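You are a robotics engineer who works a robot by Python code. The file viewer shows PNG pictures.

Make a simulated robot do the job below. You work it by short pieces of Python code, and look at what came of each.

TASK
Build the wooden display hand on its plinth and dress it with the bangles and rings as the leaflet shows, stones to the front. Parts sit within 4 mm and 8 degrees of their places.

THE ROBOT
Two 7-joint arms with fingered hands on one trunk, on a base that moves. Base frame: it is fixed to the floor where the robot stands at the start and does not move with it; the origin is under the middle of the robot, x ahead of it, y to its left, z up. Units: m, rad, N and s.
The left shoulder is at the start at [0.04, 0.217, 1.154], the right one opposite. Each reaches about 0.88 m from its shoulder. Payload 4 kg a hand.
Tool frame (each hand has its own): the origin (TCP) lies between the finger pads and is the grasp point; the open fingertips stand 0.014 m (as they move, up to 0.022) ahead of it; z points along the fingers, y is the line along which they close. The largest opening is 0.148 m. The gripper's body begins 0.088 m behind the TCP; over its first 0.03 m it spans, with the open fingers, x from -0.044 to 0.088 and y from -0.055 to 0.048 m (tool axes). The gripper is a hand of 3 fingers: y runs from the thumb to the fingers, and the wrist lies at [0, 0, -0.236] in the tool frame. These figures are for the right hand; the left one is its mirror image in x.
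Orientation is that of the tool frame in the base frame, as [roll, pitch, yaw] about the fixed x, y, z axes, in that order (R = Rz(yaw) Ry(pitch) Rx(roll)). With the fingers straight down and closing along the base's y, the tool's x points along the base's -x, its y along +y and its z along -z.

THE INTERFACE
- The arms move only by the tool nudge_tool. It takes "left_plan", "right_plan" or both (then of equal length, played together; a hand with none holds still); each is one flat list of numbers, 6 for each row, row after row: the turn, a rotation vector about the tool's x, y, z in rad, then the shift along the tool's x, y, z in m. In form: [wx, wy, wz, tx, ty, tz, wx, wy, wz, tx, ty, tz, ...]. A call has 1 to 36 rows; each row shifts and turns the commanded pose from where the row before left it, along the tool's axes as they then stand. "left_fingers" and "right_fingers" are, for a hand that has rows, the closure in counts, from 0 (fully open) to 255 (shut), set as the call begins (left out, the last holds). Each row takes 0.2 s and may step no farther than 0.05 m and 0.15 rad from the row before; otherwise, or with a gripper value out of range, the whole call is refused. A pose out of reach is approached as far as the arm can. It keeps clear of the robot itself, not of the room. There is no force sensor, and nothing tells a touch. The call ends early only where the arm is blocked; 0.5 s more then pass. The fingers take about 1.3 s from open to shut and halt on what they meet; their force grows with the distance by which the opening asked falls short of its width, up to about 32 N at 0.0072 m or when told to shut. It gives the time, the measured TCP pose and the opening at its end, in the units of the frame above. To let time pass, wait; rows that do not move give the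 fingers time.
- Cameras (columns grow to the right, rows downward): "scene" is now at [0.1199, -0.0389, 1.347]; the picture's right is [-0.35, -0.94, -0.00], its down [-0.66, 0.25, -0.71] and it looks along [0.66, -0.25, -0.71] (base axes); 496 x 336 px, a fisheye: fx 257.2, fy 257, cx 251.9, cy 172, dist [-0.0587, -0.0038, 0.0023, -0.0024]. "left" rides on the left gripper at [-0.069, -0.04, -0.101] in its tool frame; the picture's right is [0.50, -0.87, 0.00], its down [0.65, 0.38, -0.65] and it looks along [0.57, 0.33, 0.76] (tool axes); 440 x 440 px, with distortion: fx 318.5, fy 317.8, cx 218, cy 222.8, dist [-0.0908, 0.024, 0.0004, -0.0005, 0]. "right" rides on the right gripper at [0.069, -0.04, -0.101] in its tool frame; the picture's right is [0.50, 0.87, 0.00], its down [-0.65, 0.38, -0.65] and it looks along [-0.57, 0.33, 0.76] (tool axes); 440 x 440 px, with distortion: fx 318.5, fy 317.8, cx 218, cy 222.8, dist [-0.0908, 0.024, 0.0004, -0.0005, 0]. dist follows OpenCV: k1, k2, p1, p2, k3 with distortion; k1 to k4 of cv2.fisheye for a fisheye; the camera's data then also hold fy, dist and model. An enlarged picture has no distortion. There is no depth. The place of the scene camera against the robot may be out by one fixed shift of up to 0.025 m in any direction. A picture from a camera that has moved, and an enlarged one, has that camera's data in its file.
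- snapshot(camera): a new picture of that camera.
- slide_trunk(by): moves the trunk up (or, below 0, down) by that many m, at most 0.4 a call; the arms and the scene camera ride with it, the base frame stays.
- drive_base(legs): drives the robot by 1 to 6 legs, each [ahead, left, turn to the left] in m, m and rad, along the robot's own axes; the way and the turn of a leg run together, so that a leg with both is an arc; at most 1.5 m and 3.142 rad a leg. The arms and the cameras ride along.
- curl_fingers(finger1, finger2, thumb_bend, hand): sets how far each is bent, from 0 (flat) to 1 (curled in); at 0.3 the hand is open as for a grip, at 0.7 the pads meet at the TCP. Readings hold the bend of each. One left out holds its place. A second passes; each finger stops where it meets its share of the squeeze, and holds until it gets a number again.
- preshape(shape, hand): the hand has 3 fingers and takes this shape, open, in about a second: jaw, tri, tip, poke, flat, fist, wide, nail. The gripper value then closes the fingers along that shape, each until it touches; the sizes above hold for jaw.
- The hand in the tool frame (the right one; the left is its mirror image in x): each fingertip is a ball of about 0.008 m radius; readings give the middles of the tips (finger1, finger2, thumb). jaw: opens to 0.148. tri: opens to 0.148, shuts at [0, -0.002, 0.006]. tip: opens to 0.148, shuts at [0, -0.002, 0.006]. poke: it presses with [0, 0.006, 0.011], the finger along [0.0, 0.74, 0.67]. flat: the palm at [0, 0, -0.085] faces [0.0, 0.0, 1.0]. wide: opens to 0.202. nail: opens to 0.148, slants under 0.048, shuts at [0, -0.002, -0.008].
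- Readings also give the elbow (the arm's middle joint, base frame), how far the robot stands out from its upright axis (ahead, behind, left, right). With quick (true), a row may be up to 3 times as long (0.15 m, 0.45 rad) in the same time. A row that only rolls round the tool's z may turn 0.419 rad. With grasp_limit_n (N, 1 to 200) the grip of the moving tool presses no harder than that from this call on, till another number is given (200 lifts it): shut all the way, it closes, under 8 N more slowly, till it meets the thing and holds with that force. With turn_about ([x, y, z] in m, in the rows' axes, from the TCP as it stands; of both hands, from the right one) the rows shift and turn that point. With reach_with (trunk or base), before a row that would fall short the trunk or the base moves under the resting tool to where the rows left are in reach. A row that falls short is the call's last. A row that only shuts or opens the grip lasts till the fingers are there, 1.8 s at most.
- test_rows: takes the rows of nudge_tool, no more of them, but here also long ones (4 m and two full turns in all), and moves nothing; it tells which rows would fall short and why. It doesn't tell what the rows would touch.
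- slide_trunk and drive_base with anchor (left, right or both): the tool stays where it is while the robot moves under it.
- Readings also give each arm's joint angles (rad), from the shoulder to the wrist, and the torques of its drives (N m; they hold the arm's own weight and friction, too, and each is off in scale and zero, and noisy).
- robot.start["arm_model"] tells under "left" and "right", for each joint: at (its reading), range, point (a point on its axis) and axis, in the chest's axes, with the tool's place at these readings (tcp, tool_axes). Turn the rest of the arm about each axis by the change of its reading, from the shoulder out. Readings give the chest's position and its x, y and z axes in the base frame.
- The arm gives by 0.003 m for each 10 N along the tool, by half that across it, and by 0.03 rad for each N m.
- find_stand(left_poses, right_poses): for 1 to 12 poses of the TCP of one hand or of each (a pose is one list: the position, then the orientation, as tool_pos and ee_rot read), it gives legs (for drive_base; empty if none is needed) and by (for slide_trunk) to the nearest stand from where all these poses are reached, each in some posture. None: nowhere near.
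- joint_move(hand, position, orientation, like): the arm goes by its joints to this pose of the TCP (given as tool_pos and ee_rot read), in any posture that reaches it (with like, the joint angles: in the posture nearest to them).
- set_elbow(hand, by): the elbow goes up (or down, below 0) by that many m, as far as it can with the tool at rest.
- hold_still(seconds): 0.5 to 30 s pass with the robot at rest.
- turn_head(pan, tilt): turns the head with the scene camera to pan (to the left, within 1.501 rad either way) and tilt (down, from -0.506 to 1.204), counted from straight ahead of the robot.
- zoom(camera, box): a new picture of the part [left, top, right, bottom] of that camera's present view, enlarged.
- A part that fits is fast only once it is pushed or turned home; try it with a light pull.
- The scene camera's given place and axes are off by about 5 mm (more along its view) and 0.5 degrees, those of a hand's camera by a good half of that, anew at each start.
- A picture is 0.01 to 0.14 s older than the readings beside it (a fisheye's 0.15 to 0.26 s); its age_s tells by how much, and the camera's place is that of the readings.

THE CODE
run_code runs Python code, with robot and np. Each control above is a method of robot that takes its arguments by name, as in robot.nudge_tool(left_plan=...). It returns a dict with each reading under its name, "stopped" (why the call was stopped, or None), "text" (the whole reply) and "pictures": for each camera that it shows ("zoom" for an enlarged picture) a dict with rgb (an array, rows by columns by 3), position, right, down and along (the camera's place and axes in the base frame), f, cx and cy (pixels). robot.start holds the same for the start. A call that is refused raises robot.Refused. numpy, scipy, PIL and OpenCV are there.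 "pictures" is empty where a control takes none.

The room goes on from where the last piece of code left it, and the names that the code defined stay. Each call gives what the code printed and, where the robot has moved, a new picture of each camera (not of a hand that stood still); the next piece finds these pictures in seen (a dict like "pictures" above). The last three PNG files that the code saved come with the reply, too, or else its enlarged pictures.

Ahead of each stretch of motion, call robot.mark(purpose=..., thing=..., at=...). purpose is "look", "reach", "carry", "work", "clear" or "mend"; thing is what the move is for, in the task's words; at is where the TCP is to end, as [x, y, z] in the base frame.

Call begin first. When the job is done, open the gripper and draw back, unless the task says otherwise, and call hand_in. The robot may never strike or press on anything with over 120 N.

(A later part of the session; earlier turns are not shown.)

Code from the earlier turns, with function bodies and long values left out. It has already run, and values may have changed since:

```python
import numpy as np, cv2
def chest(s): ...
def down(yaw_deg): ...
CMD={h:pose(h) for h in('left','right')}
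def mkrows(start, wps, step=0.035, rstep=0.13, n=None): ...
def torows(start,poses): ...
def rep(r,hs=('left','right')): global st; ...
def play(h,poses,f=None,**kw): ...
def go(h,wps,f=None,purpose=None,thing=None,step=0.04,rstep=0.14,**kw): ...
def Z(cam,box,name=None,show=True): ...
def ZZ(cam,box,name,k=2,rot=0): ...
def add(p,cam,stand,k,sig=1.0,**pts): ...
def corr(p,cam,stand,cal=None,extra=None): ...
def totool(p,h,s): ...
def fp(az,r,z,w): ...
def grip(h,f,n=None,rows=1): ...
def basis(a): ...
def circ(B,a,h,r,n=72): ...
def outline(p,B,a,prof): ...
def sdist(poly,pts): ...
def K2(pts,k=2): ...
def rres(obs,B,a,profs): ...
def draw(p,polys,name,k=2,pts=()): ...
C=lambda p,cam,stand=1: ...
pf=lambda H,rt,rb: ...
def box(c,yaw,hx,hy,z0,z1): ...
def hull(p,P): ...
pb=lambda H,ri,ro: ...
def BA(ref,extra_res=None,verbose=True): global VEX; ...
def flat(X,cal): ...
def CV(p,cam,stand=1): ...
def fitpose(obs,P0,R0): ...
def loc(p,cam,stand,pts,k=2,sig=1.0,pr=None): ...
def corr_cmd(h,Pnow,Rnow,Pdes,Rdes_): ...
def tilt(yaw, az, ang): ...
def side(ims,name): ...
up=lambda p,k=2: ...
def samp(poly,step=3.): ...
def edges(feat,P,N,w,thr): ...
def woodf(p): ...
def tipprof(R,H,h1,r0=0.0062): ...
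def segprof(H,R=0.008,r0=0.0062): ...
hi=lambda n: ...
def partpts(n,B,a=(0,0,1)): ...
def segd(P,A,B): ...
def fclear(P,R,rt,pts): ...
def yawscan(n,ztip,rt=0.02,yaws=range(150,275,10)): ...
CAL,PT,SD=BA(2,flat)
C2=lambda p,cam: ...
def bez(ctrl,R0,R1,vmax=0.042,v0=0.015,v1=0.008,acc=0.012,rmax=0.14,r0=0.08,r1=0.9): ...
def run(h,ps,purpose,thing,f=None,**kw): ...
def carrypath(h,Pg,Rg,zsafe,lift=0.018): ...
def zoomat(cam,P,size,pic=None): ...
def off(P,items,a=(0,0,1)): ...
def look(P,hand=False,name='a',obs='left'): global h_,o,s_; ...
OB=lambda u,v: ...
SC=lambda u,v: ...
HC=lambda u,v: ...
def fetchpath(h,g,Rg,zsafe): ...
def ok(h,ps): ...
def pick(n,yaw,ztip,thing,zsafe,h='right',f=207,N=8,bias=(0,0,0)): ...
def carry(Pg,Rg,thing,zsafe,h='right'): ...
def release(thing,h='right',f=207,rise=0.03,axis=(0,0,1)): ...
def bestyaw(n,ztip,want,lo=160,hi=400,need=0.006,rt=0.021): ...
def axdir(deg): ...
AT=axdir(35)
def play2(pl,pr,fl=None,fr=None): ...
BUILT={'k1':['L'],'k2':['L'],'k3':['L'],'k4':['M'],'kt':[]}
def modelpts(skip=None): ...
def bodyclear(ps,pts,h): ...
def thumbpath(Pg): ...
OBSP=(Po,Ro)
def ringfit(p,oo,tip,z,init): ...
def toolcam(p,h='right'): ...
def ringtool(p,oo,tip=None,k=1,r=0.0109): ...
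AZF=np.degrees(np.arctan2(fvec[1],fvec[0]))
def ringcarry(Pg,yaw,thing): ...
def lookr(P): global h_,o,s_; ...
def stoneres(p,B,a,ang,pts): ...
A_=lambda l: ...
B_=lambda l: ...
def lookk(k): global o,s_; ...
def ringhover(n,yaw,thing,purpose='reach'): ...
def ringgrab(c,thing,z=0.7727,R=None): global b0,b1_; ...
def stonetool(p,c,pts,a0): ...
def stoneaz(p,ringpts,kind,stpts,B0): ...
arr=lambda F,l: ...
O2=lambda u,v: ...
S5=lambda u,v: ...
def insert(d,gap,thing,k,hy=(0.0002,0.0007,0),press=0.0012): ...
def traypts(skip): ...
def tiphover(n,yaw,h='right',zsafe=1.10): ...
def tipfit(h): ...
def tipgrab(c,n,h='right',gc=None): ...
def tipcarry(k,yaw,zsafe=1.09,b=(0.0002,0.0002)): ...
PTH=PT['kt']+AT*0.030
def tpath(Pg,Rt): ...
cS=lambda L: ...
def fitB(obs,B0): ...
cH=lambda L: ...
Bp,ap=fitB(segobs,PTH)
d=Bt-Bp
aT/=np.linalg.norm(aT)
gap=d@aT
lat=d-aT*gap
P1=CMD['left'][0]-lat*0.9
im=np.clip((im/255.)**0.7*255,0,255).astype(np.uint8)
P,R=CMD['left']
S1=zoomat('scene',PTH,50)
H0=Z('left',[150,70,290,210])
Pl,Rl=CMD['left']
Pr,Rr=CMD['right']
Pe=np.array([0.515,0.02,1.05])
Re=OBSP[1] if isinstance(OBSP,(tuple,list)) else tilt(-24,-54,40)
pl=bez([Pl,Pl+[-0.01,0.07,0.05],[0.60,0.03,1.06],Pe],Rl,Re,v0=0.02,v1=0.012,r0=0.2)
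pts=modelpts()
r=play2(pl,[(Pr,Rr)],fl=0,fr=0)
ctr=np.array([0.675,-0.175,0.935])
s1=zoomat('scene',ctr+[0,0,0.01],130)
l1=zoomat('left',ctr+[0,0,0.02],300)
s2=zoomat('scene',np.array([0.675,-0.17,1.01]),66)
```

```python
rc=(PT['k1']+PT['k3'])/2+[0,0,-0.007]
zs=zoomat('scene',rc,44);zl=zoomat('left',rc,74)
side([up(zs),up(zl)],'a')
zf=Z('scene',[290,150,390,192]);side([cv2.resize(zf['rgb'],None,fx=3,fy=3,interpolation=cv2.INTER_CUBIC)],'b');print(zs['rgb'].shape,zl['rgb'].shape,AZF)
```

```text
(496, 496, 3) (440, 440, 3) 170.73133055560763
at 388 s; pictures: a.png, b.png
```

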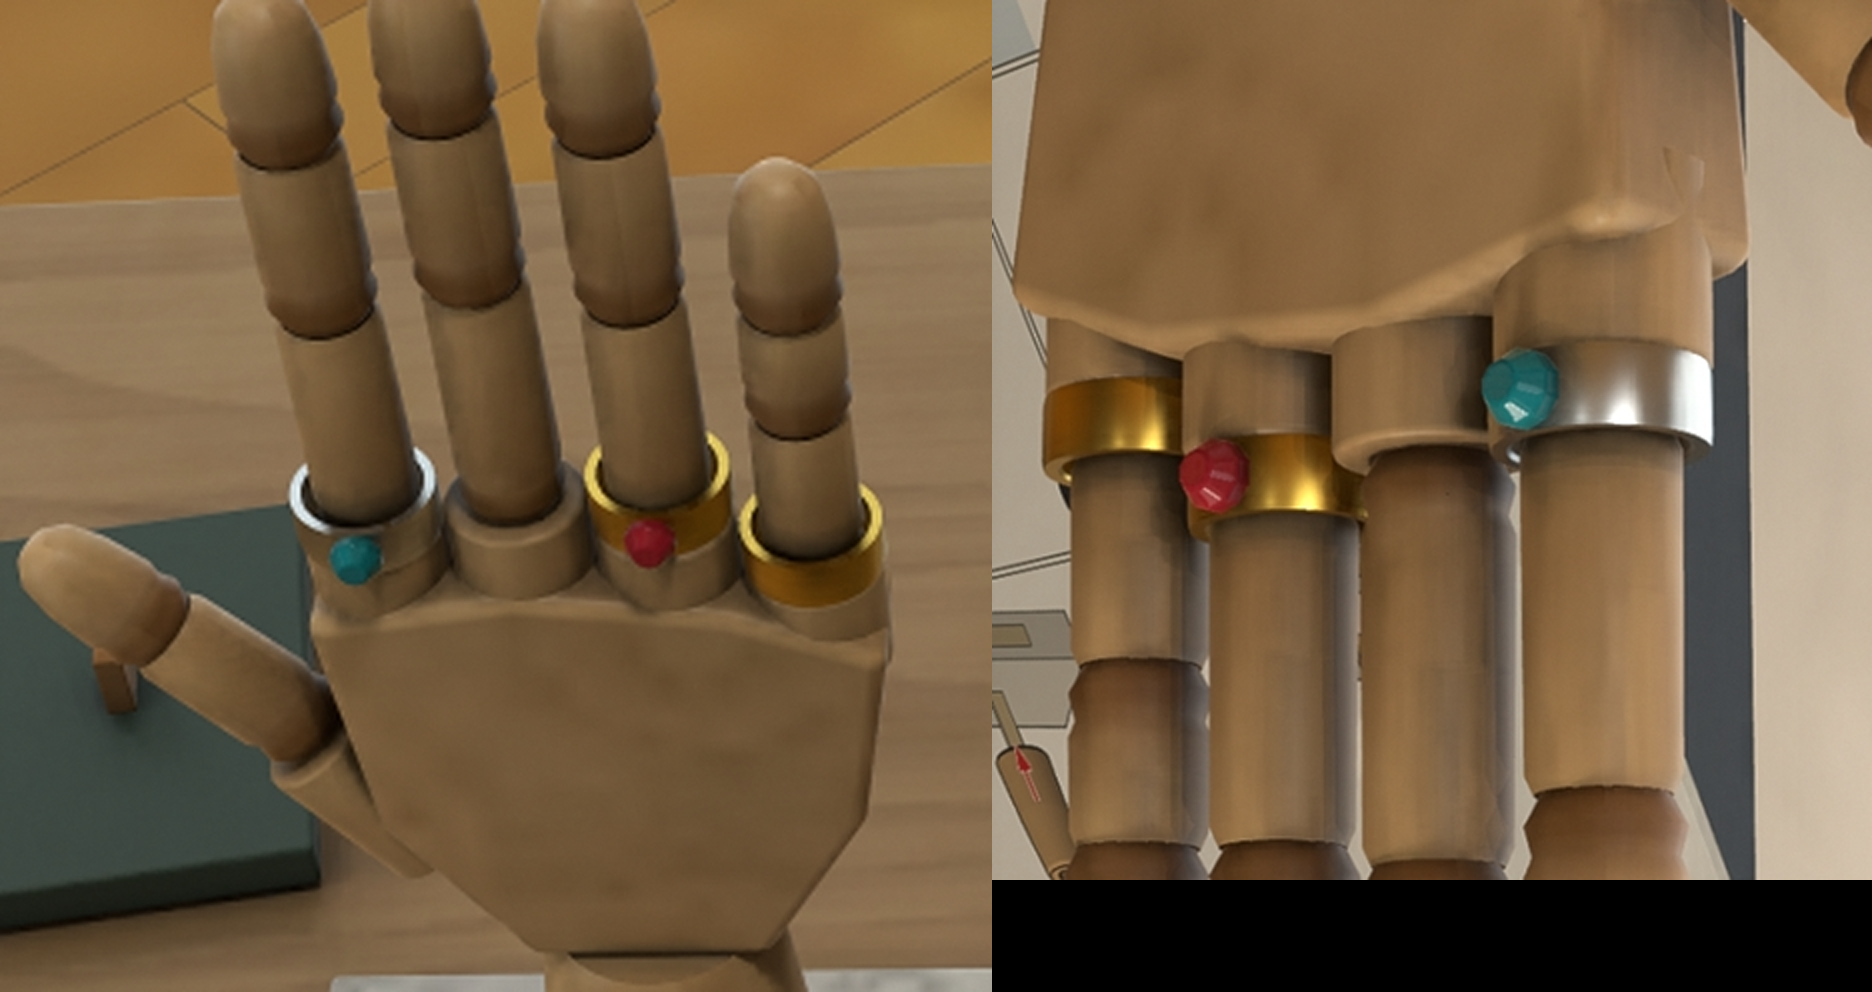

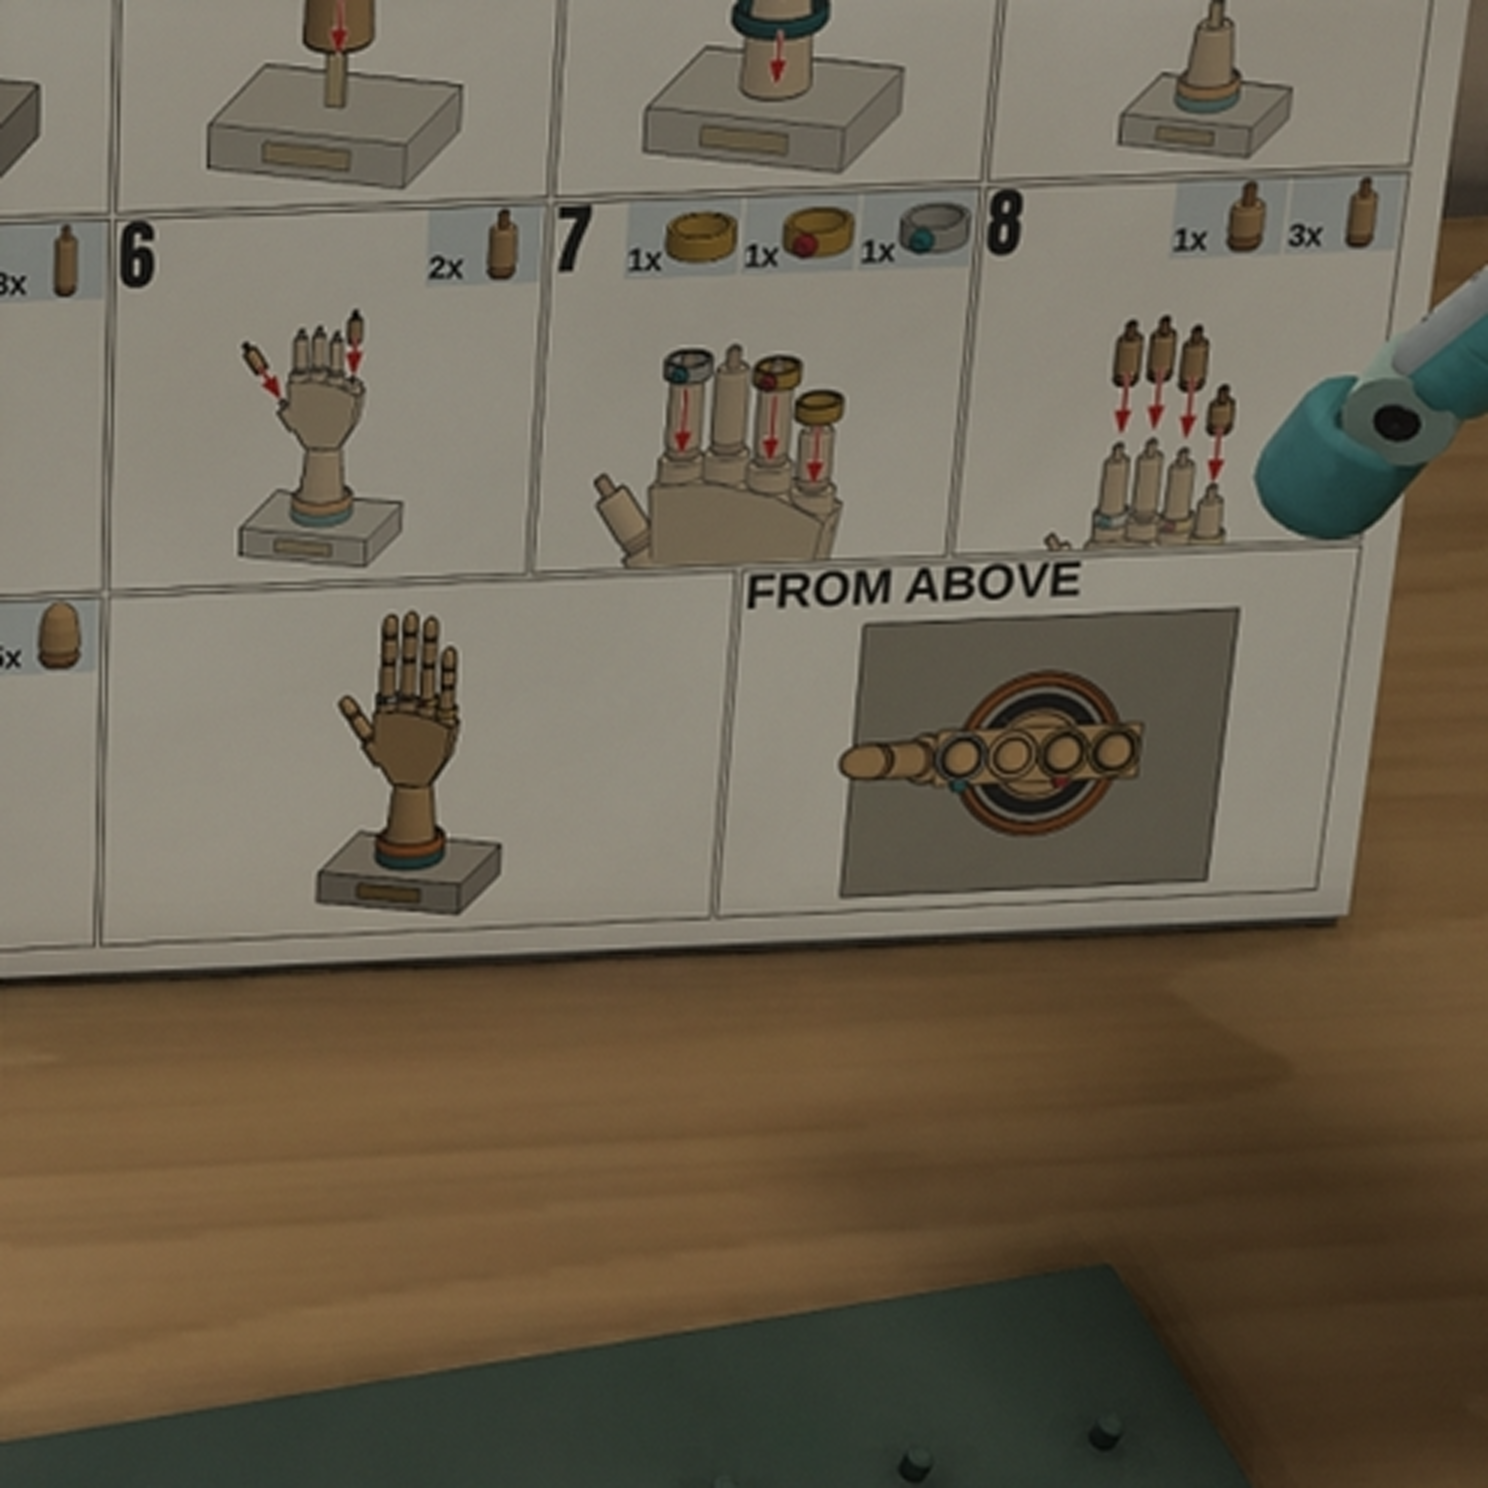

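```python
f2=lambda u,v,o=0:((u-o+0.5)/2-0.5,(v+0.5)/2-0.5)
for nm,k,sS,cS_,sL,cL in [('teal','k1',(355,560),(363.5,492),(1520,389),(1601,400)),('red','k3',(650,544),(656.5,474),(1215,475),(1283,480))]:
    dd=off(PT[k]+[0,0,-0.007],[(zs,'scene',f2(*cS_),f2(*sS),1),(zl,'left',f2(*cL,992),f2(*sL,992),1)])
    print(nm,'azimuth',round(np.degrees(np.arctan2(dd[1],dd[0]))%360,1),'radius',round(np.linalg.norm(dd)*1e3,1),'front',round(AZF,1))
```

```text
offset mm [-11.92   1.86   0.  ] res [-0.  0.  0.]
teal azimuth 171.1 radius 12.1 front 170.7
offset mm [-10.4    2.18   0.  ] res [0. 0. 0.]
red azimuth 168.2 radius 10.6 front 170.7
at 388 s; pictures: none, as the robot has not moved
```

Request:
hand_in()

```text
Handed in.
```

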